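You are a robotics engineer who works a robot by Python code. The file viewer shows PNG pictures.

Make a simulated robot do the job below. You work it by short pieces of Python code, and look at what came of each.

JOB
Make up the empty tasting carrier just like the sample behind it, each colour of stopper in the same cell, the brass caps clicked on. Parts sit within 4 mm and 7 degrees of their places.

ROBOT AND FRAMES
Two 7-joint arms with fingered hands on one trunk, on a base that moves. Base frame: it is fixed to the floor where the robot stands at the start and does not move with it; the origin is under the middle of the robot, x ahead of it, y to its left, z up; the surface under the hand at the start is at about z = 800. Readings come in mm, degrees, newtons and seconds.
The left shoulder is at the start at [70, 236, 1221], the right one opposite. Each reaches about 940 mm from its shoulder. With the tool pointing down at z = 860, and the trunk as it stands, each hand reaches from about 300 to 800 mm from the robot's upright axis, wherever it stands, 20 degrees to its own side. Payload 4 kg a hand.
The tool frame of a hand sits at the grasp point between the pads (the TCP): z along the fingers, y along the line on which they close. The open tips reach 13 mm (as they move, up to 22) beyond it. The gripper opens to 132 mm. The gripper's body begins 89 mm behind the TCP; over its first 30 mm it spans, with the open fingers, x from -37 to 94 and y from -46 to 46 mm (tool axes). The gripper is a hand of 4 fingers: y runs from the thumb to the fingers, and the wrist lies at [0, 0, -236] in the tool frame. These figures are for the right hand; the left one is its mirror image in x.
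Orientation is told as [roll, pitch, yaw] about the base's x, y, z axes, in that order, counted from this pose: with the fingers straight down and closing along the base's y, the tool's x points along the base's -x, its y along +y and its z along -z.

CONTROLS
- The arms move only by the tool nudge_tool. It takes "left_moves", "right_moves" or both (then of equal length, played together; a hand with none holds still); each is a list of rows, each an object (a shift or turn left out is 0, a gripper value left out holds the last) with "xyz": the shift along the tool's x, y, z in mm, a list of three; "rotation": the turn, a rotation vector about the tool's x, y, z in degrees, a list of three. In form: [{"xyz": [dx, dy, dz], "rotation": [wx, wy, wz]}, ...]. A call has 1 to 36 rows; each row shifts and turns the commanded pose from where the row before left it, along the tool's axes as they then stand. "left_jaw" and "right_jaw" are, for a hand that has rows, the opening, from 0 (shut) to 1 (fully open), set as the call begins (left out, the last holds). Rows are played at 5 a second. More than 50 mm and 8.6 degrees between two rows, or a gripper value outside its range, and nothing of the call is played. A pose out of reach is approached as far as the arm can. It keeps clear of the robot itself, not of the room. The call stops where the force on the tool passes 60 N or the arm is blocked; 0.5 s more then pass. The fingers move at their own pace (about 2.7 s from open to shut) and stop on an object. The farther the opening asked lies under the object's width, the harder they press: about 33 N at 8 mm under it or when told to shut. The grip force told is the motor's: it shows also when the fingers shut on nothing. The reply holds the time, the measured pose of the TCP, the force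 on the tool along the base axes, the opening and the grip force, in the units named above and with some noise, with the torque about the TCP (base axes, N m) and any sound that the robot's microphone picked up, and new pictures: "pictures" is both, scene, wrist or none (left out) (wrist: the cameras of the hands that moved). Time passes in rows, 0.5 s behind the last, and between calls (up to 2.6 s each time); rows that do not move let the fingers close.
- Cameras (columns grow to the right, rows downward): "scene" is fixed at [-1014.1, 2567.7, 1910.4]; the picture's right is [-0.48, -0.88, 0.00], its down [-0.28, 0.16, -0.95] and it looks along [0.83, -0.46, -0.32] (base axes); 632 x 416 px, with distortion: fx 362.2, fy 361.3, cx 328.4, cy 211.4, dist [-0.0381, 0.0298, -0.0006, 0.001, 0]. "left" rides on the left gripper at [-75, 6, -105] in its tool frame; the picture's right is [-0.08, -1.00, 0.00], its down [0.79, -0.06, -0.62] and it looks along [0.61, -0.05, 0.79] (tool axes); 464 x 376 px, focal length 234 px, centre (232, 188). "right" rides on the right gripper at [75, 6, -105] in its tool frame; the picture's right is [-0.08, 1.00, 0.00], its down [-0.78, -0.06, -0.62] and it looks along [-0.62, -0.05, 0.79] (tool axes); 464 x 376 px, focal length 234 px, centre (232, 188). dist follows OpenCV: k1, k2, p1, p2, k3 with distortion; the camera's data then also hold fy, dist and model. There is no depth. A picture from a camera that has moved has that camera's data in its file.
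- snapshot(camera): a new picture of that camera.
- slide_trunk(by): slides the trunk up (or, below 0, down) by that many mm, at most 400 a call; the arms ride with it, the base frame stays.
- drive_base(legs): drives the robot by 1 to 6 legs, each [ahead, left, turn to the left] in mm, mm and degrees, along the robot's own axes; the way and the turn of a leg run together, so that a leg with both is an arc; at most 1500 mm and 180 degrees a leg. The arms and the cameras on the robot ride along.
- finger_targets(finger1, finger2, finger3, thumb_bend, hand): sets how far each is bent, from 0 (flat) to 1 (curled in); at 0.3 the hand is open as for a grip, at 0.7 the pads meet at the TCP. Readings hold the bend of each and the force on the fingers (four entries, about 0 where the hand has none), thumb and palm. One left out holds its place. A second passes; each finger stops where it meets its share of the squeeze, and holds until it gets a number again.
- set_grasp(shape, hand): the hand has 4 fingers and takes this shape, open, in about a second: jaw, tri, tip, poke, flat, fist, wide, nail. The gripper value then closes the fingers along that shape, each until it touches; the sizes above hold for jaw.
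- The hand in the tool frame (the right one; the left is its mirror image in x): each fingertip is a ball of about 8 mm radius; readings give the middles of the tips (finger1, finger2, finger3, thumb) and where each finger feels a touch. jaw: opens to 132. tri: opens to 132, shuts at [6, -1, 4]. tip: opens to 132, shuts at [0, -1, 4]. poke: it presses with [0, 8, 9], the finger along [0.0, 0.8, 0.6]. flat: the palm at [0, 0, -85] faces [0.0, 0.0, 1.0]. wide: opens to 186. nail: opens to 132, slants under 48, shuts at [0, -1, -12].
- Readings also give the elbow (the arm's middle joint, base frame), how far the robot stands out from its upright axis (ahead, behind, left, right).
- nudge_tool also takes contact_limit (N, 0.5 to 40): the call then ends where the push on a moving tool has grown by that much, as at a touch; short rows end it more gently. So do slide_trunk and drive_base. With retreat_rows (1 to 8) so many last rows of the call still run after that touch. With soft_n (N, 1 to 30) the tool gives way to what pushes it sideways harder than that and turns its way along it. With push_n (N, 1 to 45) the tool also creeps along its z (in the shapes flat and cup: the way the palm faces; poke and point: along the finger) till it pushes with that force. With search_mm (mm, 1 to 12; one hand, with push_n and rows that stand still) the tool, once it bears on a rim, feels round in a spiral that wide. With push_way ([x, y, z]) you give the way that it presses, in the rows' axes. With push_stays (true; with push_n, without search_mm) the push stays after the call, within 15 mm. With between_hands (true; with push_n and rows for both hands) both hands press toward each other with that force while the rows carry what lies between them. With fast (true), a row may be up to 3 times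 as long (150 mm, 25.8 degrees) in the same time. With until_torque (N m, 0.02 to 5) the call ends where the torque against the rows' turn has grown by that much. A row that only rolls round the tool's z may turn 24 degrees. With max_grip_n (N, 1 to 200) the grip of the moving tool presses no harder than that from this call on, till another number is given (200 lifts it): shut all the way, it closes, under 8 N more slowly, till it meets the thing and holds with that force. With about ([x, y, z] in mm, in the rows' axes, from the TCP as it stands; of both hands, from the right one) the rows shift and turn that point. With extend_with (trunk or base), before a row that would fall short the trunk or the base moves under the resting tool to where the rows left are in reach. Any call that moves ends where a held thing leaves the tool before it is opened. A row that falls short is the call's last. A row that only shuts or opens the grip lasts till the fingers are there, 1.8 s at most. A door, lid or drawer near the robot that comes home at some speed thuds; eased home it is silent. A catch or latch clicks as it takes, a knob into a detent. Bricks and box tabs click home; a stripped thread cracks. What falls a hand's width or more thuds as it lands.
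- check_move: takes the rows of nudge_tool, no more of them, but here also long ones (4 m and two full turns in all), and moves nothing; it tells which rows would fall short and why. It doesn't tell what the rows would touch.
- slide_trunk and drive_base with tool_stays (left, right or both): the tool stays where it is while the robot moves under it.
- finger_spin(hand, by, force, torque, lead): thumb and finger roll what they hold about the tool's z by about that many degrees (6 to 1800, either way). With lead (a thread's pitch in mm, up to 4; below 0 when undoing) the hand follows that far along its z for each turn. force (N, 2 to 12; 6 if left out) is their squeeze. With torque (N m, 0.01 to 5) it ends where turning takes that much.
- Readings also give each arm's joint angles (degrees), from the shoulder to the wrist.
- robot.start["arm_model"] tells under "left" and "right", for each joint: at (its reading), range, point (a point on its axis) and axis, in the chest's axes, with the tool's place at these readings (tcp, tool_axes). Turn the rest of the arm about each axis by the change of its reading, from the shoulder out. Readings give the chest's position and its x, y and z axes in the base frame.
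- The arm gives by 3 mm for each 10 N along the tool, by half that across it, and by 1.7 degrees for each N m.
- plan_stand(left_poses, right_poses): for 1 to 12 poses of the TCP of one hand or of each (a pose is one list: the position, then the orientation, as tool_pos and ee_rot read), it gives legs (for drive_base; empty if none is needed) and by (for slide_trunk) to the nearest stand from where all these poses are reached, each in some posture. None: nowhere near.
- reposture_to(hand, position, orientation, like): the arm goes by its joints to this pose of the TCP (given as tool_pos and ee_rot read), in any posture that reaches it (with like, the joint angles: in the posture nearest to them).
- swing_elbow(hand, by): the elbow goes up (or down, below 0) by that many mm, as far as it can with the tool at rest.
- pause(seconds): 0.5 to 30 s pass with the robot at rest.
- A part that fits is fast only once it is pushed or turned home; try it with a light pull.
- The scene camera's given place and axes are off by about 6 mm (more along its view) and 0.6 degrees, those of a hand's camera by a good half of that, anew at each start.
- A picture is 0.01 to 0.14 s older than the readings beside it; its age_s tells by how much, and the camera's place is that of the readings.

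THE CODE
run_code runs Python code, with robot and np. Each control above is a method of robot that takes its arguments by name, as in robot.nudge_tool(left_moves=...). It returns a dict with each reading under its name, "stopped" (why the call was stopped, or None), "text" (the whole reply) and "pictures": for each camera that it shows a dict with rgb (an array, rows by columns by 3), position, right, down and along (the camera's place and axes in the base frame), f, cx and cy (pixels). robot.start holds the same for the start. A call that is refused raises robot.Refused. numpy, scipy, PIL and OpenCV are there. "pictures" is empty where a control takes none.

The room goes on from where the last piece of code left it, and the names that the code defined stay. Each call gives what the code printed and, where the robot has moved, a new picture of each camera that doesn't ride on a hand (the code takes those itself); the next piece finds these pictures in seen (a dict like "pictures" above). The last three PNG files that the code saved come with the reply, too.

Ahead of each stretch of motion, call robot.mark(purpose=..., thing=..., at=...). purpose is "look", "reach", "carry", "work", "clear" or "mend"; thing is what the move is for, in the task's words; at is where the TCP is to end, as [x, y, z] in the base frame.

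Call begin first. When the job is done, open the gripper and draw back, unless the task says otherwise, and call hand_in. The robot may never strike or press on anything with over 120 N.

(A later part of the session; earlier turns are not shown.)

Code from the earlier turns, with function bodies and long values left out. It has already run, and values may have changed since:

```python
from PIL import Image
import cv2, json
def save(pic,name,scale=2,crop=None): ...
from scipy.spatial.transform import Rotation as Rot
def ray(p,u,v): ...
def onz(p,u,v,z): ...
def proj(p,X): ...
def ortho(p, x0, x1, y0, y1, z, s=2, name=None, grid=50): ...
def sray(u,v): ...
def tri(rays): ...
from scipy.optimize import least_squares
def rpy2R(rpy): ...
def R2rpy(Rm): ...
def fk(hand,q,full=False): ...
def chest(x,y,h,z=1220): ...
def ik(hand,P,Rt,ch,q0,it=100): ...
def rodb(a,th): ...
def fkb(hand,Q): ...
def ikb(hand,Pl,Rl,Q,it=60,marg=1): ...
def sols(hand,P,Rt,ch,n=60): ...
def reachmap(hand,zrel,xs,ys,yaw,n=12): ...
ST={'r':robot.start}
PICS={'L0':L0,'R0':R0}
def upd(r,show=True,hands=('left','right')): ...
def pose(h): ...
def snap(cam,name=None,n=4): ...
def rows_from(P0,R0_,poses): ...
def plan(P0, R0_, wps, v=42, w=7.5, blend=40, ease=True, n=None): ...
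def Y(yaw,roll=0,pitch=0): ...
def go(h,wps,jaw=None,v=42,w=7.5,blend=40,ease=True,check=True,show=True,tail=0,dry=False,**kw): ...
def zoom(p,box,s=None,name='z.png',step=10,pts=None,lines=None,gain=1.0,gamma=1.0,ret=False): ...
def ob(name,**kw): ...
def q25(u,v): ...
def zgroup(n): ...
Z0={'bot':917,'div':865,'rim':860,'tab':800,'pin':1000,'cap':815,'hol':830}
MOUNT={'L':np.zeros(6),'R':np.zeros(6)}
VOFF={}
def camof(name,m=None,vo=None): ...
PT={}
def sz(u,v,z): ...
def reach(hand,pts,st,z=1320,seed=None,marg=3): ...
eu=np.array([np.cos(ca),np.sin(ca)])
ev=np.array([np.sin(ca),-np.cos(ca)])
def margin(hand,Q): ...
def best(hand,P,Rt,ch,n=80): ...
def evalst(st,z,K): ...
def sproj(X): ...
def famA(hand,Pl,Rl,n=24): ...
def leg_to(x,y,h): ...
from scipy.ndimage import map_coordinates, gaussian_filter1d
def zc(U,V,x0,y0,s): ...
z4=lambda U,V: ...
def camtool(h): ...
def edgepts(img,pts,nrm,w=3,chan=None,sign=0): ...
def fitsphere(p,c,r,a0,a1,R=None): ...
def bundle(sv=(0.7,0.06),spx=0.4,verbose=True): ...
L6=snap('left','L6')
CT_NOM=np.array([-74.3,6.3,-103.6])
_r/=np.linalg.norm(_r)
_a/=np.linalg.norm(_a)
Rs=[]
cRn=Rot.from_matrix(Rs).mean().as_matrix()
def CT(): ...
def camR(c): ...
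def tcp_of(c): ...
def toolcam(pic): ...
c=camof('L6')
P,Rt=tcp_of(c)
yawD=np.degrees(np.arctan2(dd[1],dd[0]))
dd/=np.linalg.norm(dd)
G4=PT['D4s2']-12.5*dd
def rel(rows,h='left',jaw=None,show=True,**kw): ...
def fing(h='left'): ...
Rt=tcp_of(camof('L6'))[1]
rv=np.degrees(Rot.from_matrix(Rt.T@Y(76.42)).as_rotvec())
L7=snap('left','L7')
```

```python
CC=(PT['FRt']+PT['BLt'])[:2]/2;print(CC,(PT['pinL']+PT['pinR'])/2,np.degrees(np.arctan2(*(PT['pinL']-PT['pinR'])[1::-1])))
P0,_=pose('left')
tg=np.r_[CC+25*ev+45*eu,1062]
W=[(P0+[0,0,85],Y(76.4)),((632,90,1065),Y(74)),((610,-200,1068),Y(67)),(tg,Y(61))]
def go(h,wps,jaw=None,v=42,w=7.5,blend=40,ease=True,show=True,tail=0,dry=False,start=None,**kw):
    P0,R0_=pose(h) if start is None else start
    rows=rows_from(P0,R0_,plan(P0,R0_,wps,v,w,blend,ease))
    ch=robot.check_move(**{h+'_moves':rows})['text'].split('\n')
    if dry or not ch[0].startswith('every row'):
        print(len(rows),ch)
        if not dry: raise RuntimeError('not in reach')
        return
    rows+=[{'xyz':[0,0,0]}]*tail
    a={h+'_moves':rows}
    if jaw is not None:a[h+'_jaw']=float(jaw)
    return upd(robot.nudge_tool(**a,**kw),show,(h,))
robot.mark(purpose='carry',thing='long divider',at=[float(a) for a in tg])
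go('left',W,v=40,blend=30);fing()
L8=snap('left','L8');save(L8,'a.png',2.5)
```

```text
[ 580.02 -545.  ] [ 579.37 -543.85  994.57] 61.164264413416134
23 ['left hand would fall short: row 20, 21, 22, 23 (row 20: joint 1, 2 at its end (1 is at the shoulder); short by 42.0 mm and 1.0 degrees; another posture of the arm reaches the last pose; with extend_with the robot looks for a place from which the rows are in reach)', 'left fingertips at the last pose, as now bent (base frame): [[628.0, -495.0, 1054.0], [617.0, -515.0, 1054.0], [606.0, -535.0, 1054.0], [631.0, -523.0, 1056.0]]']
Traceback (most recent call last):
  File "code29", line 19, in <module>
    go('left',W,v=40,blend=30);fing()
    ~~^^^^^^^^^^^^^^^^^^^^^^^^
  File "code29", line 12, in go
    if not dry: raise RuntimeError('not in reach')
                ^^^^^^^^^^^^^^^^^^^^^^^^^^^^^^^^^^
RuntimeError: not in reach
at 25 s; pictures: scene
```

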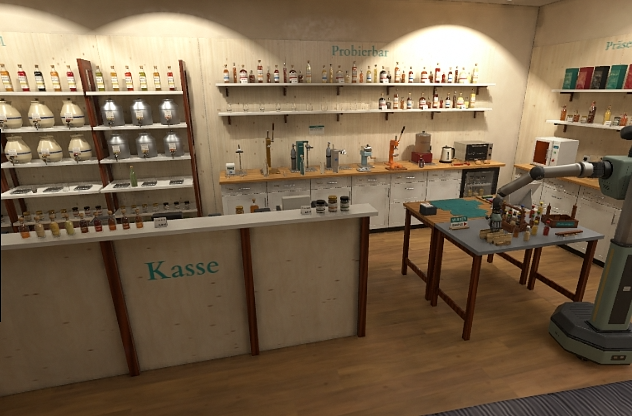

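```python
def chk(wps,start=None,pre=(),**k):
    P0,R0_=pose('left');rows=rows_from(P0,R0_,plan(P0,R0_,wps,k.get('v',42),7.5,k.get('blend',30),True))
    r=robot.check_move(left_moves=rows);return len(rows),r['text'].split('\n')[0][:230],r
n,t,r=chk(W);print({k:v for k,v in r.items() if k!='text'})
for nm,mid in {'far':[((700,100,1065),Y(74)),((700,-200,1068),Y(67))],
               'far2':[((740,100,1050),Y(74)),((740,-200,1068),Y(67))],
               'low':[((560,50,995),Y(74)),((545,-200,995),Y(67)),((570,-330,1040),Y(63))],
               'low2':[((640,90,960),Y(74)),((560,0,995),Y(74)),((545,-200,995),Y(67)),((570,-330,1040),Y(63))],
               'low3':[((600,100,990),Y(76)),((500,-50,990),Y(76)),((520,-250,995),Y(67)),((570,-330,1040),Y(63))]}.items():
    print(nm,chk([W[0]]+mid+[W[-1]])[:2])
```

```text
{'stopped': None, 'left hand would fall short': 'row 19, 20, 21, 22 (row 19: joint 1, 2 at its end (1 is at the shoulder); short by 39.0 mm and 1.0 degrees; another posture of the arm reaches the last pose; with extend_with the robot looks for a place from which the rows are in reach)', 'left fingertips at the last pose, as now bent (base frame)': [[629.0, -495.0, 1054.0], [618.0, -515.0, 1054.0], [606.0, -536.0, 1054.0], [632.0, -523.0, 1056.0]], 'pictures': {}}
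far (23, 'left hand would fall short: row 19, 20, 21, 22, 23 (row 19: joint 1, 2 at its end (1 is at the shoulder); short by 12.0 mm and 0.0 degrees; another posture of the arm reaches the last pose; with extend_with the robot looks for a p')
far2 (23, 'every row is in reach')
low (22, 'every row is in reach')
low2 (22, 'every row is in reach')
low3 (23, 'every row is in reach')
at 25 s; pictures: scene
```

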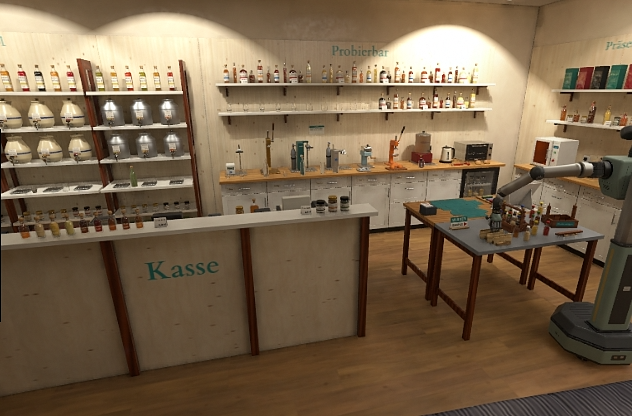

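```python
tg=np.r_[CC+25*ev+45*eu,1072]
W=[(P0+[0,0,90],Y(76.4)),((560,60,998),Y(75)),((545,-200,998),Y(68)),((570,-335,1065),Y(63)),(tg,Y(61))]
robot.mark(purpose='carry',thing='long divider',at=[float(a) for a in tg])
go('left',W,v=40,blend=30);fing()
L8=snap('left','L8');save(L8,'a.png',2.5)
```

```text
t 30.1 stopped None base [53.5, -328.0, -27.9] chest [57.0, -331.2, 1392.0]
left pos [624.5, -519.3, 1069.4] rot [-0.2, -0.4, 61.2] F [-0.6, 0.2, 0.1] T [-0.02, -0.02, 0.0] w 2.3 gf 15.4 q [103.3, 16.2, -113.8, 80.6, -72.3, 15.3, -26.7]
  >> left joints allow a turn about the tool's z of: [160.0, -200.0]
tips [[-23.1, 7.1, 4.6], [-0.2, 6.8, 5.8], [23.3, 7.7, 4.8], [-0.2, -9.4, 2.8]] ff [4.4, 4.6, 4.4, 0.1, 13.3, 0.1] bend [0.71, 0.71, 0.71, 0.69]
at 30 s; pictures: scene, a.png
```

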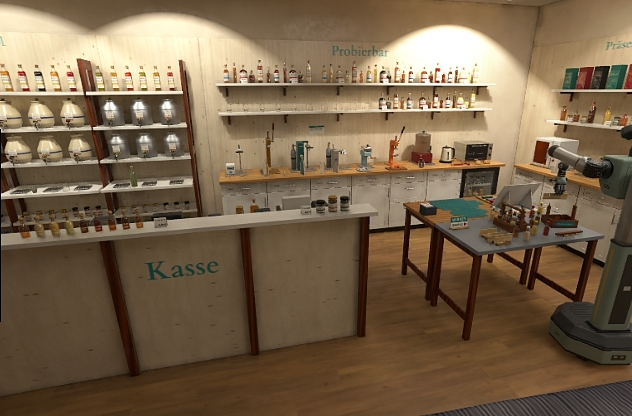

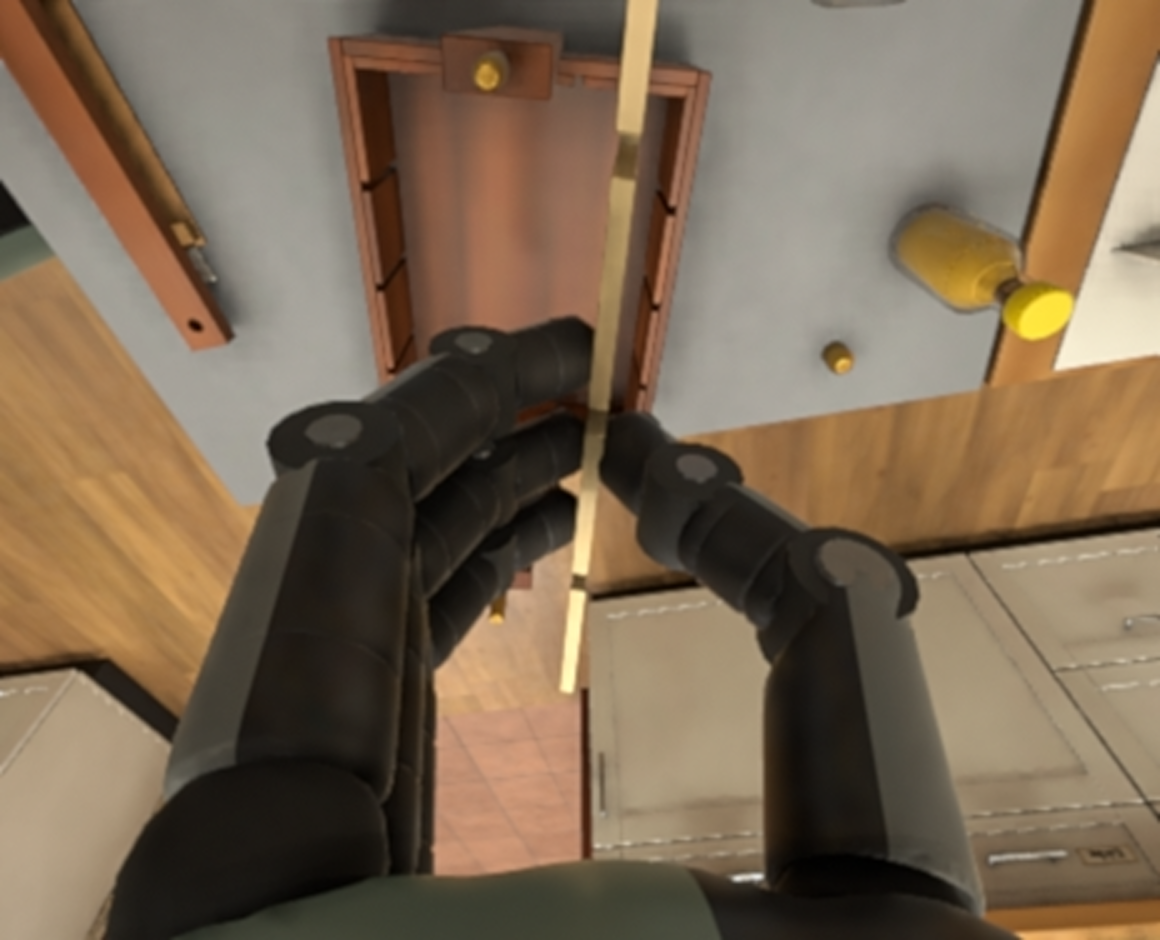

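```python
a=zoom(L7,(215,0,285,140),7,ret=True,gamma=0.8);b=zoom(L8,(215,0,285,140),7,ret=True,gamma=0.8)
Image.fromarray(np.hstack([a,b])).save('a.png')
a=zoom(L7,(200,140,270,290),7,ret=True,gamma=0.8);b=zoom(L8,(200,140,270,290),7,ret=True,gamma=0.8)
Image.fromarray(np.hstack([a,b])).save('b.png')
zoom(L8,(120,0,300,175),6.5,'c.png',gamma=0.8)
```

```text
at 30 s; pictures: a.png, b.png, c.png
```

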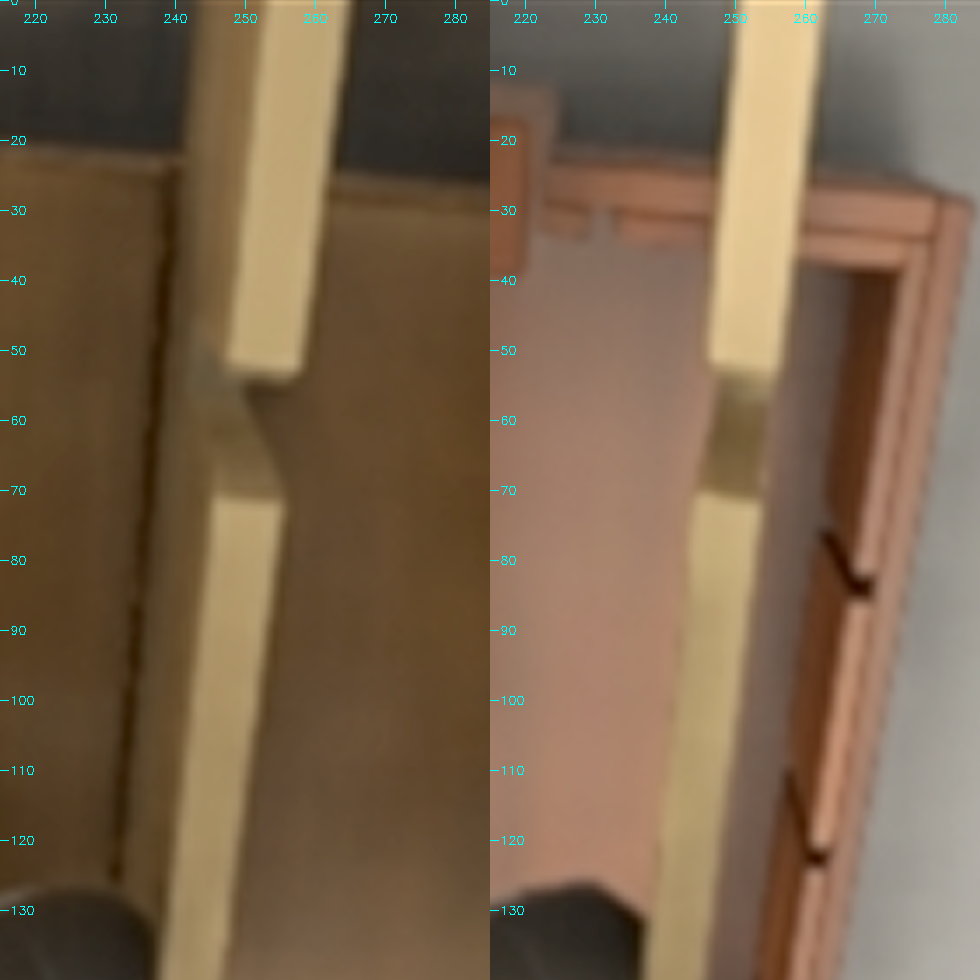

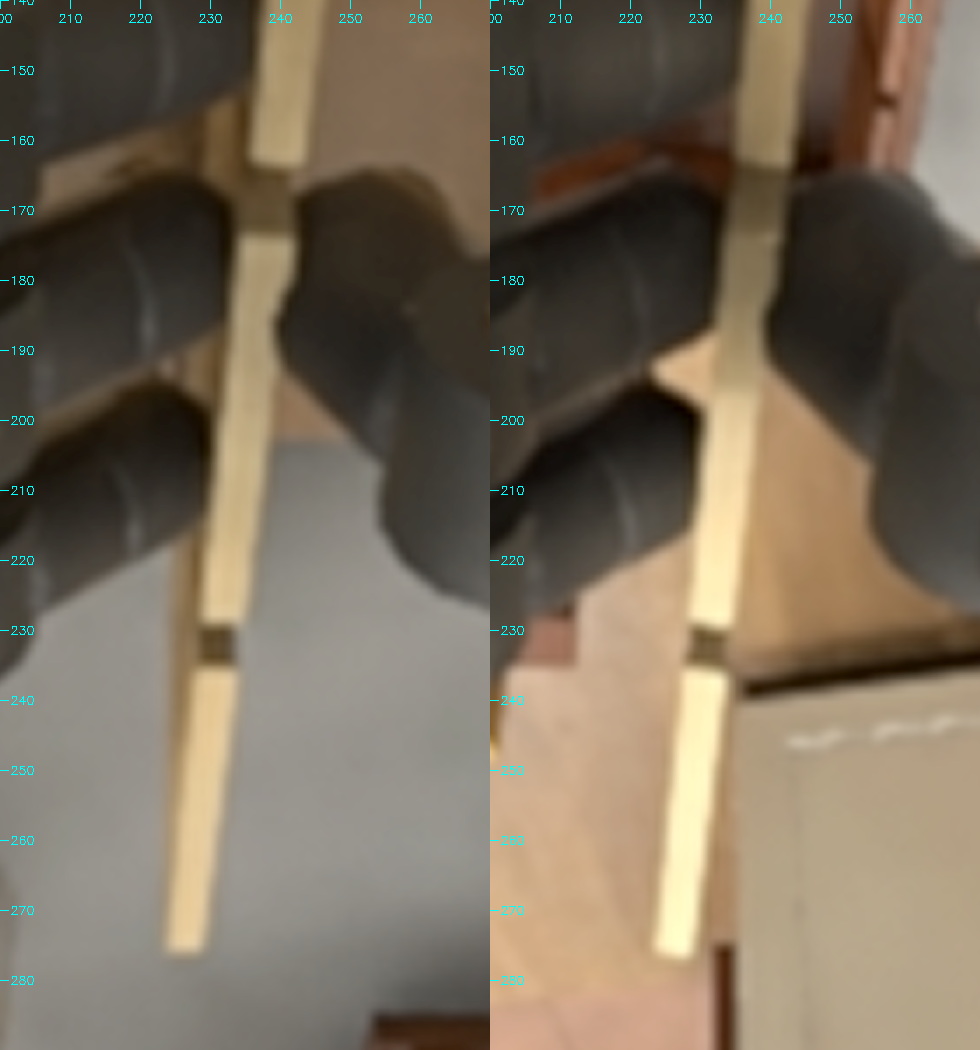

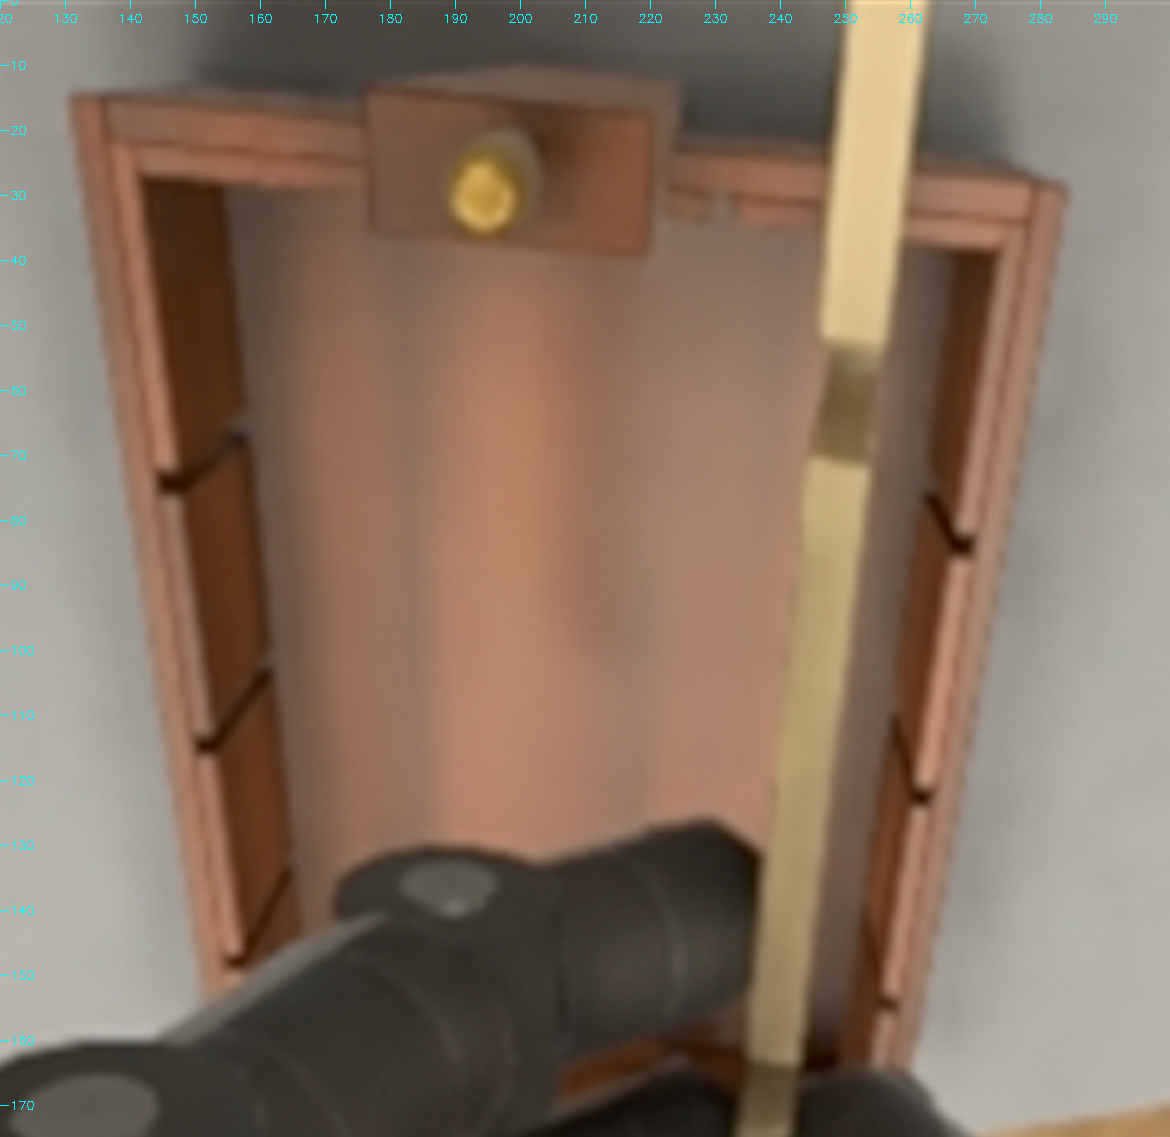

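```python
z8=lambda U,V:zc(U,V,120,0,6.5)
ob('FLt',L8=z8(70,95));ob('BLt',L8=z8(1068,188));ob('pinL',L8=z8(483,197));ob('pinR',L8=q25(497,617));ob('y2',L8=q25(1041,310));ob('cap2',L8=q25(842,364));ob('holeR',L8=q25(195,325))
bundle()
CAR={'x':580.,'y':-545.,'th':61.1,'z':861.9,'A':108.3,'B':83.1,'Ai':98.8,'Bi':73.6,'p':50.4}
def cw(a,b,dz=0,C=None):
    C=C or CAR;t=np.radians(C['th']);a,b,dz=np.broadcast_arrays(np.array(a,float),np.array(b,float),np.array(dz,float))
    return np.stack([C['x']+a*np.cos(t)+b*np.sin(t),C['y']+a*np.sin(t)-b*np.cos(t),C['z']+dz],-1)
def wc(P,C=None):
    C=C or CAR;t=np.radians(C['th']);d=np.array(P,float)-[C['x'],C['y'],C['z']]
    return np.stack([d[...,0]*np.cos(t)+d[...,1]*np.sin(t),d[...,0]*np.sin(t)-d[...,1]*np.cos(t),d[...,2]],-1)
def rect(c,a0=-125,a1=125,b0=-100,b1=100,s=4.5,dz=0,name=None,model=True,gamma=0.8,ret=False):
    # as seen from the label side: left = +a, up = +b
    A,B=np.meshgrid(a1-np.arange(int((a1-a0)*s))/s,b1-np.arange(int((b1-b0)*s))/s)
    uv=proj(c,cw(A,B,dz)).astype(np.float32);im=cv2.remap(c['rgb'],uv[...,0],uv[...,1],cv2.INTER_CUBIC)
    im=(255*(im/255.)**gamma).astype(np.uint8)
    f=lambda a,b:(int(round((a1-a)*s*16)),int(round((b1-b)*s*16)))
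    ln=lambda p,q,col=(0,255,0):cv2.line(im,f(*p),f(*q),col,1,cv2.LINE_AA,4)
    C=CAR
    if model:
        for X,Yy in((C['A'],C['B']),(C['Ai'],C['Bi'])):
            for sa in(-1,1):
                for sb in(-1,1):
                    ln((sa*X,sb*Yy),(sa*(X-8),sb*Yy));ln((sa*X,sb*Yy),(sa*X,sb*(Yy-8)))
        for sb in(-1,1):
            for k in(-1,0,1):ln((k*C['p'],sb*(C['Bi']+5.5)),(k*C['p'],sb*(C['B']+4)))
            for k in(-.5,.5):ln((sb*(C['Ai']+5.5),k*C['p']),(sb*(C['A']+4),k*C['p']))
    st=10 if s>6 else 20
    for a in range(int(np.ceil(a0/st)*st),int(a1),st):
        x=int((a1-a)*s);cv2.line(im,(x,0),(x,8),(0,255,255));cv2.putText(im,str(a),(x-10,20),0,.4,(0,255,255))
    for b in range(int(np.ceil(b0/st)*st),int(b1),st):
        y=int((b1-b)*s);cv2.line(im,(0,y),(8,y),(0,255,255));cv2.putText(im,str(b),(10,y+4),0,.4,(0,255,255))
    if ret:return im
    Image.fromarray(im).save(name)
CAR['z']=Z0['rim']
rect(camof('L8'),name='a.png');rect(camof('R0'),name='b.png');rect(camof('R2'),name='c.png')
print({k:wc(PT[k]) for k in('pinL','pinR','FLt','FRt','BLt','BRt')})
```

```text
mount {'L': [-1.57, -2.35, -4.86, 0.05, -0.0, 0.28], 'R': [-1.06, 2.55, -6.13, 0.19, 0.36, 0.44]} L in tool [-4.7   1.95 -2.38] sd [0.73, 0.68, 0.68, 0.08, 0.09, 0.08, 1.34, 1.51, 1.33, 0.13, 0.13, 0.09]
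z {'Scap': (1002.1, 1.1), 'bot': (919.1, 1.0), 'cap': (816.7, 1.5), 'div': (860.5, 1.0), 'hol': (827.1, 1.3), 'pin': (994.9, 1.1), 'rim': (862.5, 1.2), 'tab': (801.8, 1.6)}
voff {'L0': [-0.01, 0.18, -0.59, 0.0, -0.0, -0.01], 'L1': [0.14, 0.52, -0.1, -0.01, -0.02, 0.02], 'L2': [0.19, -0.52, 0.0, -0.01, 0.05, -0.0], 'L4': [-1.08, -0.38, 0.28, 0.01, -0.05, -0.02], 'L5': [0.36, -0.05, 0.14, 0.01, 0.02, -0.01], 'L6': [0.26, 0.33, 0.43, -0.0, 0.0, 0.0], 'L8': [0.2, -0.23, -0.08, 0.01, -0.0, 0.03], 'R0': [-0.06, 0.39, -0.5, -0.0, -0.01, 0.05], 'R1': [0.28, 0.03, 0.35, -0.01, 0.03, -0.04], 'R2': [-0.25, -0.34, -0.01, 0.02, -0.01, 0.0]}
rms 0.35 [(('holeL', 'L2'), 1.0), (('FRt', 'R2'), 1.5)]
{'pinL': array([108.06,  -3.33, 132.33]), 'pinR': array([-110.47,   -3.23,  132.33]), 'FLt': array([107.16, -86.63,   0.  ]), 'FRt': array([-109.58,  -85.07,    0.  ]), 'BLt': array([106.53,  80.39,   0.  ]), 'BRt': array([-109.05,   79.26,    0.  ])}
at 30 s; pictures: a.png, b.png, c.png
```

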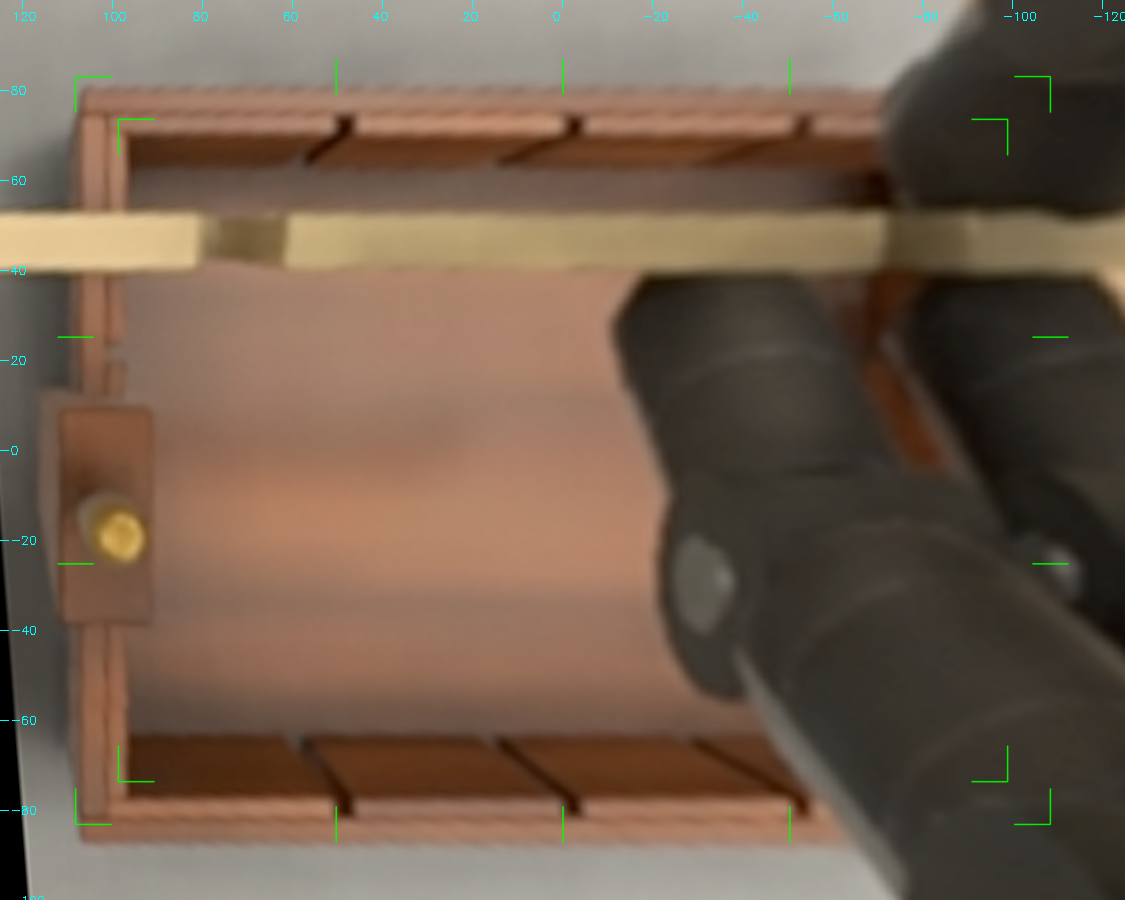

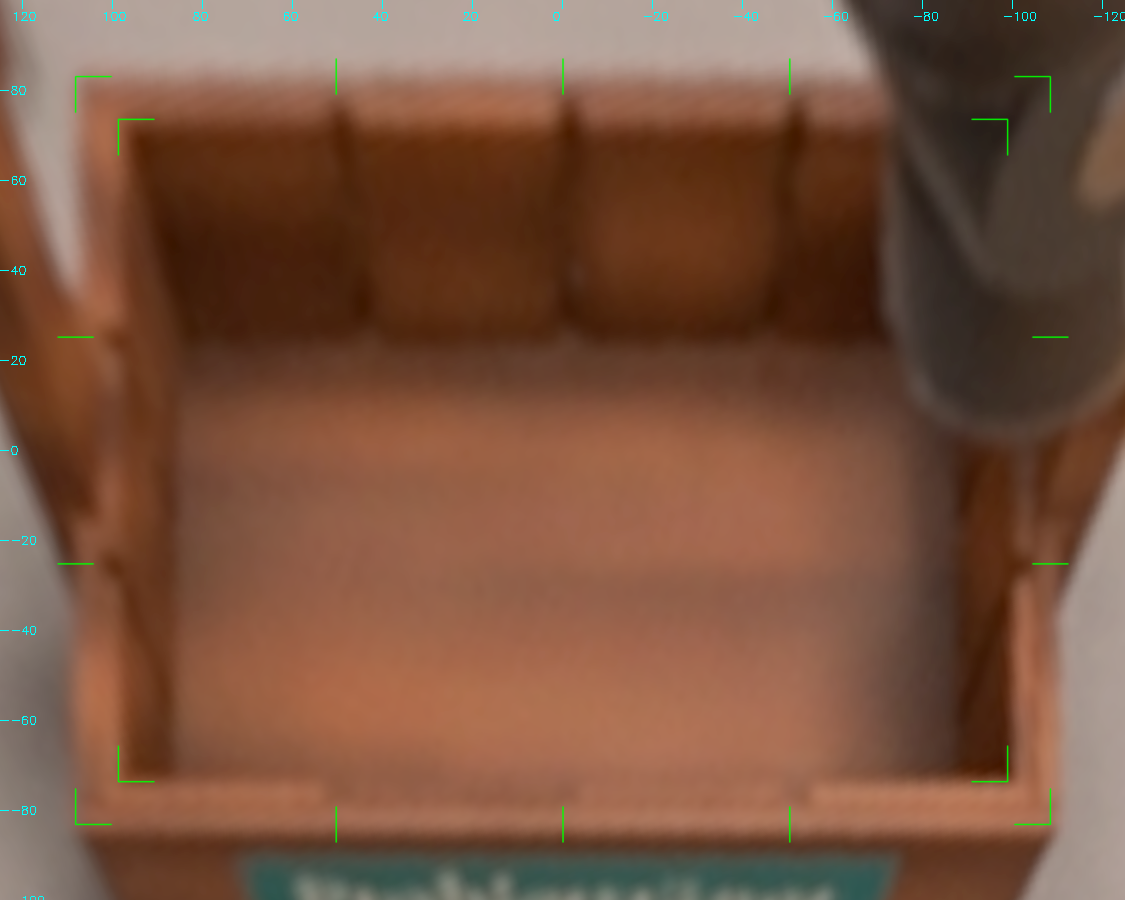

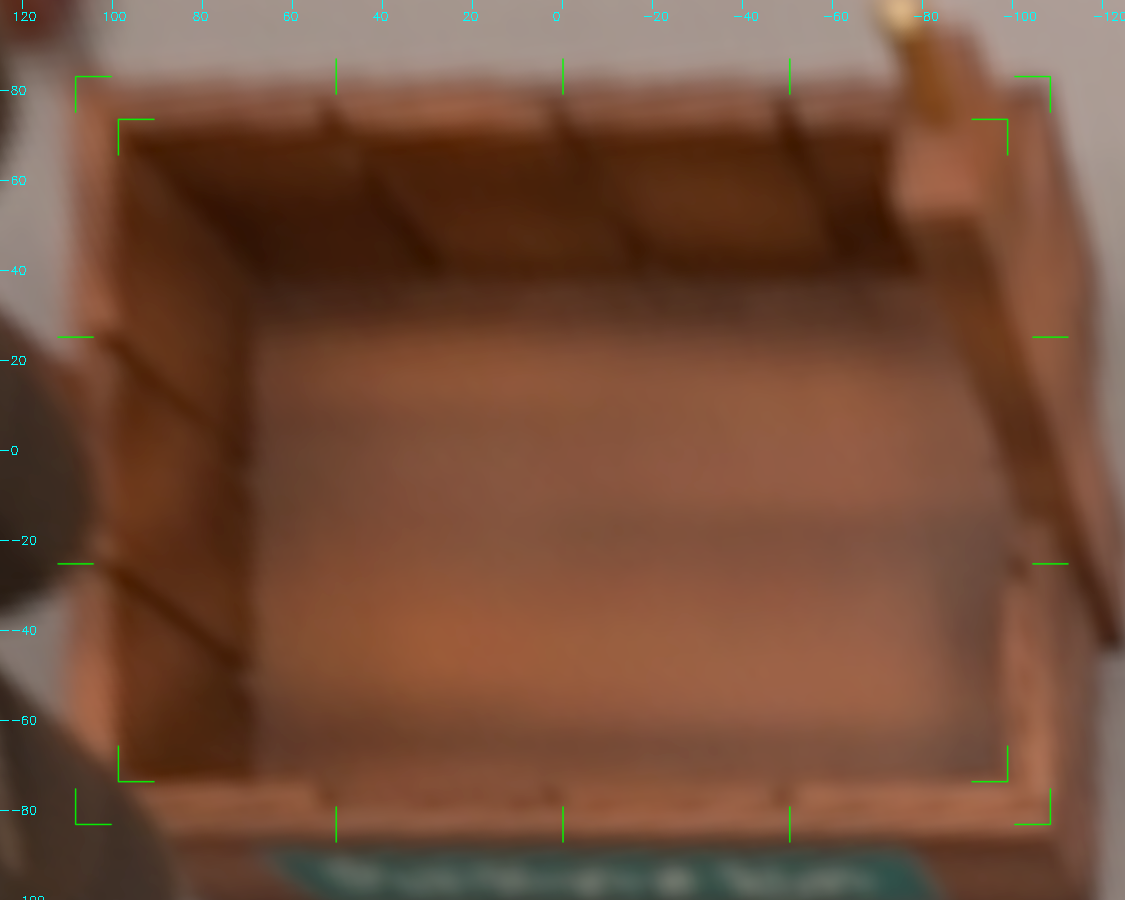

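```python
d0=cw(-2,-3.3);CAR['x'],CAR['y']=d0[:2];CAR['Am']=103.4;CAR['Bm']=78.2
def sample(c,P):
    uv=proj(c,P);g=c['rgb'].astype(float)
    return np.stack([map_coordinates(g[...,k],[uv[...,1],uv[...,0]],order=3,mode='nearest',prefilter=True) for k in range(3)],-1),uv
def peak(m,ts):
    i=int(m.argmax())
    if i<=1 or i>=len(m)-2:return None,0
    den=m[i-1]-2*m[i]+m[i+1];return ts[i]+(ts[1]-ts[0])*(0.5*(m[i-1]-m[i+1])/den if den else 0),m[i]
def handmask(pic,extra=None):
    im=cv2.GaussianBlur(pic['rgb'],(0,0),1).astype(float);mx=im.max(2);mn=im.min(2)
    m=((mx<95)&((mx-mn)<0.33*mx+4)).astype(np.uint8)
    m=cv2.morphologyEx(m,cv2.MORPH_OPEN,np.ones((5,5),np.uint8));m=cv2.morphologyEx(m,cv2.MORPH_CLOSE,np.ones((21,21),np.uint8))
    n,lab=cv2.connectedComponents(m);keep=set(lab[-3,60:400])-{0};m=np.isin(lab,list(keep)).astype(np.uint8)
    return cv2.dilate(m,np.ones((7,7),np.uint8))
def jawmask():
    m=np.zeros((376,464),np.uint8)
    for poly in([(240,130),(228,123),(175,128),(150,157),(103,165),(98,190),(62,310),(40,376),(178,376),(178,265),(234,215)],[(238,165),(262,160),(300,175),(325,205),(368,215),(398,376),(300,376),(300,265),(238,200)],[(0,343),(464,338),(464,376),(0,376)]):
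        cv2.fillPoly(m,[np.array(poly,np.int32)],1)
    return m
def car_meas(c,mask,w=2.0,occl=None):
    C=CAR;M=[];ts=np.arange(-w,w+.01,.1);cam=wc(c['position'])
    def ok(uv,P):
        u=np.round(uv).astype(int).reshape(-1,2)
        if (u<2).any() or (u[:,0]>461).any() or (u[:,1]>373).any():return False
        if mask[u[:,1],u[:,0]].any():return False
        q=wc(P.reshape(-1,3)[::7]);# posts in the way
        for f in np.linspace(0.02,1,40):
            r=q+(cam-q)*f
            if ((abs(abs(r[:,0])-110)<8.5)&(abs(r[:,1])<17)&(r[:,2]<135)).any():return False
        return not(occl and occl(q,cam))
    for ax in(0,1):
        n=(3,4)[ax];cen=(np.arange(n)-(n-1)/2)*C['p']
        for s in(-1,1):
            for key,kind in((('A','B')[ax],'out'),(('Am','Bm')[ax],'val'),(('Ai','Bi')[ax],'in')):
                for c0 in np.r_[cen-13,cen,cen+13]:
                    l=c0+np.linspace(-5,5,7);Tn,Ln=np.meshgrid(s*(C[key]+ts),l,indexing='ij')
                    P=cw(Tn,Ln) if ax==0 else cw(Ln,Tn)
                    if not ok(proj(c,P),P):continue
                    if kind=='out' and s*cam[ax]>C[key]-3:continue
                    if kind=='in' and s*cam[ax]>C[key]-12:continue
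                    pr=sample(c,P)[0].mean(1)
                    if kind=='val':m=gaussian_filter1d(pr.sum(1)/3,5,order=2,mode='nearest')*100
                    else:
                        d=gaussian_filter1d(pr,4,axis=0,order=1,mode='nearest')*10
                        m=d.sum(1)/3 if kind=='in' else (d[:,2]-d[:,0])
                    t,st=peak(m,ts)
                    if t is None or st<4:continue
                    X=cw(s*(C[key]+t),c0) if ax==0 else cw(c0,s*(C[key]+t));M.append((ax,s,key,proj(c,X),st))
            # grooves in the wall across ax
            for k in((-.5,.5),(-1,0,1))[ax]:
                t2=np.arange(-4,4.01,.1);mid=(C[('Am','Bm')[ax]]+C[('Ai','Bi')[ax]])/2
                Tn,Ln=np.meshgrid(k*C['p']+t2,s*(mid+np.linspace(-.3,1.2,4)),indexing='ij');P=cw(Ln,Tn) if ax==0 else cw(Tn,Ln)
                if not ok(proj(c,P),P) or s*cam[ax]>mid-25:continue
                pr=sample(c,P)[0].mean(1).sum(1)/3;d=gaussian_filter1d(pr,3,order=1,mode='nearest')*10
                t1,s1=peak(-d,t2);t3,s3=peak(d,t2)
                if t1 is None or t3 is None or min(s1,s3)<6 or not 2<t3-t1<7:continue
                t=(t1+t3)/2;X=cw(s*mid,k*C['p']+t) if ax==0 else cw(k*C['p']+t,s*mid);M.append((1-ax,k,'p',proj(c,X),t3-t1))
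    return M
def car_res(c,M,C):
    uv=np.array([m[3] for m in M]);d=np.array(c['along'])+np.outer((uv[:,0]-c['cx'])/c['f'],c['right'])+np.outer((uv[:,1]-c['cy'])/c['f'],c['down'])
    o=np.array(c['position']);q=wc(o+d*((C['z']-o[2])/d[:,2])[:,None],C)
    return np.array([q[i,m[0]]-m[1]*C[m[2]] for i,m in enumerate(M)])
CM={}
def car_fit(views,free=(),verbose=True,sv=(0.7,0.07)):
    free=list(free);x0=np.r_[[CAR[k] for k in free],np.concatenate([VOFF.get(v,np.zeros(6)) for v in views])]
    def res(x):
        C=dict(CAR);C.update(zip(free,x));vo=x[len(free):].reshape(-1,6);r=[]
        for v,o in zip(views,vo):
            wt=np.array([{'p':0.15,'Am':.3,'Bm':.3,'Ai':.3,'Bi':.3}.get(m[2],.45) for m in CM[v]])
            r+=[car_res(camof(v,None,o),CM[v],C)/wt,o/np.repeat(sv,3)]
        if 'p' in free:r.append([(C['p']-50.4)/0.1])
        r.append([(C[k]-CAR[k])/3 for k in free])
        return np.concatenate(r)
    s=least_squares(res,x0,loss='soft_l1');CAR.update(zip(free,map(float,s.x)))
    for v,o in zip(views,s.x[len(free):].reshape(-1,6)):
        VOFF[v]=o
        if verbose:
            e=car_res(camof(v),CM[v],CAR);g={}
            for m,a in zip(CM[v],e):g.setdefault((m[0],m[1],m[2]),[]).append(a)
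            print(v,'n',len(e),'rms',e.std().round(2),'voff',o,{k:(len(a),round(float(np.mean(a)),2)) for k,a in g.items()})
    if verbose and free:print({k:round(v,2) for k,v in CAR.items()})
def stripmask(m,u0=256.5,u1=226.5):
    m=m.copy();cv2.fillPoly(m,[np.array([(u0-9,0),(u0+9,0),(u1+5,280),(u1-5,280)],np.int32)],1);return m
for it in range(2):
    CM['L8']=car_meas(camof('L8'),stripmask(jawmask()));car_fit(['L8'],('x','y','th','z','A','B','Ai','Bi','Am','Bm','p'))
print([(m[0],m[1],round(m[4],1)) for m in CM['L8'] if m[2]=='p'])
zoom(L8,(120,0,300,175),6.5,'c.png',gamma=0.8,pts=[m[3] for m in CM['L8']])
```

```text
L8 n 61 rms 0.1 voff [ 0.02 -0.05  0.1   0.   -0.01 -0.01] {(0, 1, 'Am'): (2, -0.0), (1, -1, 'B'): (9, 0.04), (1, -1, 'Bm'): (9, 0.03), (1, -1, 'Bi'): (9, -0.05), (0, 0, 'p'): (2, 0.07), (0, 1, 'p'): (2, -0.02), (1, 1, 'B'): (9, 0.04), (1, 1, 'Bm'): (9, 0.03), (1, 1, 'Bi'): (9, -0.05), (0, -1, 'p'): (1, -0.09)}
{'x': 575.94, 'y': -544.68, 'th': 61.04, 'z': 865.12, 'A': 108.3, 'B': 83.1, 'Ai': 98.8, 'Bi': 73.46, 'p': 50.42, 'Am': 102.83, 'Bm': 77.82}
L8 n 61 rms 0.1 voff [-0.   -0.01  0.01  0.   -0.01 -0.01] {(0, 1, 'Am'): (2, -0.0), (1, -1, 'B'): (9, 0.02), (1, -1, 'Bm'): (9, 0.03), (1, -1, 'Bi'): (9, -0.04), (0, 0, 'p'): (2, 0.06), (0, 1, 'p'): (2, -0.03), (1, 1, 'B'): (9, 0.01), (1, 1, 'Bm'): (9, 0.04), (1, 1, 'Bi'): (9, -0.04), (0, -1, 'p'): (1, -0.06)}
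{'x': 575.98, 'y': -544.65, 'th': 61.05, 'z': 865.39, 'A': 108.3, 'B': 83.1, 'Ai': 98.8, 'Bi': 73.42, 'p': 50.4, 'Am': 102.81, 'Bm': 77.78}
[(0, 0, np.float64(4.3)), (0, 1, np.float64(4.5)), (0, -1, np.float64(3.9)), (0, 0, np.float64(4.2)), (0, 1, np.float64(4.4))]
at 30 s; pictures: c.png
```

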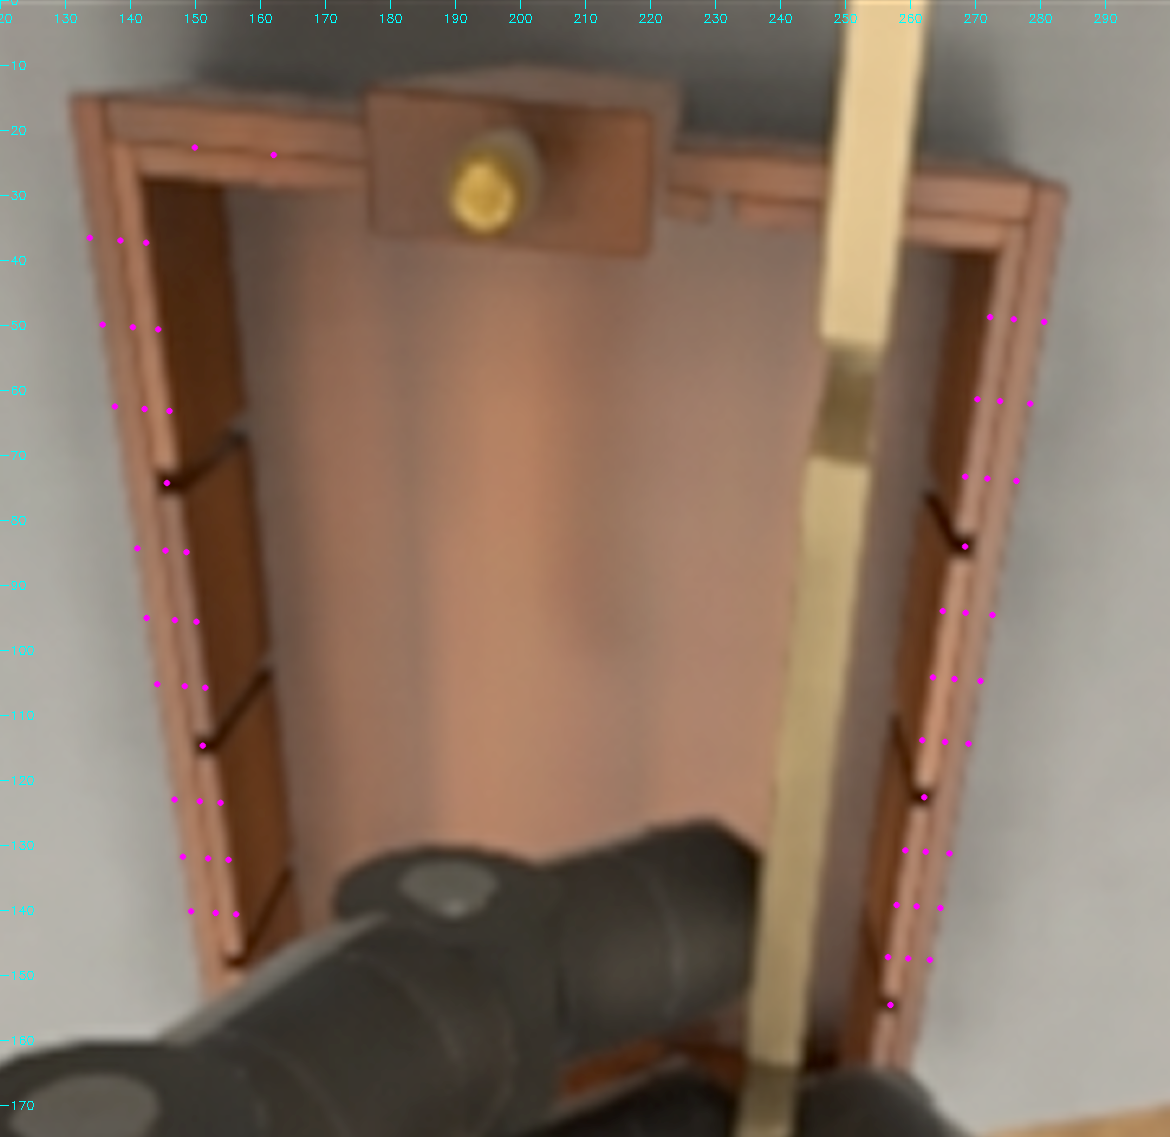

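```python
np.set_printoptions(precision=2)
def rowedges(pic,v,u0,w=10,sg=4):
    us=np.arange(u0-w,u0+w+.01,.1);g=pic['rgb'].astype(float)
    pr=np.stack([map_coordinates(g[...,k],[np.full_like(us,v),us],order=3,mode='nearest') for k in range(3)],1)
    d=gaussian_filter1d(pr[:,:2].mean(1),sg,order=1,mode='nearest')*10
    a,s1=peak(d,us);b,s2=peak(-d,us);return a,b,s1,s2
def strip(pic,vs,u0=256.5,k=-0.109):
    out=[]
    for v in vs:
        a,b,s1,s2=rowedges(pic,v,u0+k*v,9 if v<100 else 7)
        if a is not None and b is not None and min(s1,s2)>8 and b>a:out.append((v,a,b))
    return np.array(out)
def alongedge(pic,line,v0,sign,w=4):
    vs=np.arange(v0-w,v0+w+.01,.1);g=pic['rgb'].astype(float)[...,:2].mean(2)
    pr=np.mean([map_coordinates(g,[vs,np.polyval(line,vs)+o],order=3,mode='nearest') for o in(-1,0,1)],0)
    return peak(sign*gaussian_filter1d(pr,4,order=1,mode='nearest')*10,vs)
def fitline(S_):
    c=S_[:,1:].mean(1);k=np.ones(len(c),bool)
    for i in range(4):
        l=np.polyfit(S_[k,0],c[k],1);e=c-np.polyval(l,S_[:,0]);k=abs(e)<max(0.15,2*e[k].std())
    return l,e[k].std(),k.sum()
PD=50.4;HL=102.8
def divfit(pic,ev_,line,verbose=True):
    # ev_: list of (v, s) with s the place along the divider, + = away from the camera
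    tc=toolcam(pic);v=np.array([e[0] for e in ev_]);s=np.array([e[1] for e in ev_]);uv=np.c_[np.polyval(line,v),v]
    def res(x):
        d=Rot.from_euler('yz',x[3:],degrees=True).apply([1,0,0]);r=(proj(tc,x[:3]+s[:,None]*d)-uv)
        return np.r_[r.ravel()/0.15,x[3]/0.4]
    q=least_squares(res,[-12,0,-2,0,0]);sd=np.sqrt(np.diag(np.linalg.inv(q.jac.T@q.jac)))
    if verbose:print('divider in hand xyz,pitch,yaw',q.x,'sd',sd,'res',q.fun[1:-1:2]*.15)
    return q.x
def longdiv(pic,guess=(52.5,71,164,173.7,229,235.5,276.7)):
    S_=strip(pic,list(range(4,50,4))+list(range(76,128,4))+list(range(216,226,3))+list(range(239,274,3)));line,sd,n=fitline(S_)
    e=[alongedge(pic,line,g,s) for g,s in zip(guess,(-1,1,-1,1,-1,1,-1))];print('line',line*[1000,1],sd,n,[(round(a,2),round(b)) for a,b in e if a])
    sw=3.15;ss=[-PD-sw,-PD+sw,-sw,sw,PD-sw,PD+sw,HL]
    return line,divfit(pic,[(a[0],s) for a,s in zip(e,ss) if a[0] and a[1]>5],line)
line7,x7=longdiv(L7);line8,x8=longdiv(L8)
c=camof('L7');P,Rt=tcp_of(c);print('top z in rack by L7',(P+Rt@x7[:3]),PT['D4s2'])
# divider height: bottom corners of the short divider's end faces
for nm,top,bot,pt in[('L0',(146.7,111.7),(157,97.3),'D1a'),('L1',(163.3,89.7),(171,81),'D1a'),('L0',(171.7,85.7),(179.5,75),'D2a'),('L4',z4(62,19),z4(222,25),'D1b')]:
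    c=camof(nm);X,e=tri([ray(c,*bot),(PT[pt],np.array([0,0,1.]))]);print(nm,pt,X,PT[pt][2]-X[2],e)
```

```text
line [-118.72  258.91] 0.05391291143363995 37 [(np.float64(52.88), 39), (np.float64(71.51), 29), (np.float64(163.63), 43), (np.float64(173.73), 34), (np.float64(229.05), 63), (np.float64(235.3), 62), (np.float64(275.84), 43)]
divider in hand xyz,pitch,yaw [-11.47  -1.03  -2.84  -0.35   0.34] sd [0.06 0.03 0.16 0.11 0.04] res [ 0.36 -0.45  0.1  -0.05  0.    0.09 -0.05]
line [-110.48  256.78] 0.0964663619874022 29 [(np.float64(52.74), 29), (np.float64(71.05), 31), (np.float64(163.47), 27), (np.float64(173.3), 13), (np.float64(229.5), 76), (np.float64(235.52), 72), (np.float64(276.52), 46)]
divider in hand xyz,pitch,yaw [-11.42  -0.66  -2.59   0.14   0.1 ] sd [0.06 0.03 0.16 0.11 0.04] res [ 0.23 -0.32  0.02  0.18 -0.25  0.13  0.01]
top z in rack by L7 [661.03 214.9  862.38] [659.14 214.46 860.48]
L0 D1a [518.84 170.36 803.31] 57.17121435822958 [0.5, 0.5]
L1 D1a [518.43 169.88 804.33] 56.14886129366403 [0.2, 0.2]
L0 D2a [553.09 134.84 806.32] 54.15767891796088 [0.0, 0.0]
L4 D1b [555.18 319.39 801.48] 58.99879306389448 [0.3, 0.3]
at 30 s; pictures: none, as the robot has not moved
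```

```python
HD=56.5
def divframe(x,roll=None):
    ex=Rot.from_euler('yz',x[3:5],degrees=True).apply([1,0,0]);ez=x[:3]-CT()[0];ez=ez-ex*(ez@ex);ez/=np.linalg.norm(ez)
    if roll:ez=Rot.from_rotvec(ex*np.radians(roll)).apply(ez)
    return np.array(x[:3]),np.c_[ex,np.cross(ez,ex),ez]
def tool_for(D,a,b,zbot,yaw_rel=0,pitch=0):
    # tool pose that puts the middle of the divider's lower edge at (a,b,zbot over the rim)
    Rw=Y(CAR['th']+yaw_rel)@Rot.from_euler('y',pitch,degrees=True).as_matrix();Rt=Rw@D[1].T
    return cw(a,b,zbot)-Rw[:,2]*HD-Rt@D[0],Rt
def divwhere(view,D,hl):
    P,Rt=tcp_of(camof(view));o=P+Rt@D[0];Rw=Rt@D[1]
    for nm,s,h in(('near bottom',-1,HD),('far bottom',1,HD),('top mid',0,0)):print(nm,wc(o+Rw[:,0]*s*hl+Rw[:,2]*h))
D8=divframe(x8);divwhere('L8',D8,HL)
tP,tR=tool_for(D8,0,25.2,18);print(tP,R2rpy(tR))
robot.mark(purpose='carry',thing='long divider',at=[float(a) for a in tP])
go('left',[(tP+[0,0,75],tR),(tP,tR)],start=tcp_of(camof('L8')),v=28,blend=25,tail=2)
L9=snap('left','L9');save(L9,'a.png',2.5)
```

```text
near bottom [158.94  35.94 150.35]
far bottom [-46.66  36.16 149.99]
top mid [ 56.04  31.01 206.44]
[ 591.75 -566.41  937.34] [ 4.98 -0.15 61.13]
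t 32.8 stopped None base [53.5, -328.0, -27.9] chest [56.9, -331.6, 1391.7]
left pos [591.3, -563.4, 938.1] rot [4.8, -0.1, 61.2] F [-0.3, -0.2, -0.3] T [0.0, -0.02, -0.03] w 2.3 gf 15.4 q [89.3, 2.4, -120.7, 61.2, -64.6, 17.7, -29.2]
  >> left joints allow a turn about the tool's z of: [160.0, -210.0]
at 33 s; pictures: scene, a.png
```

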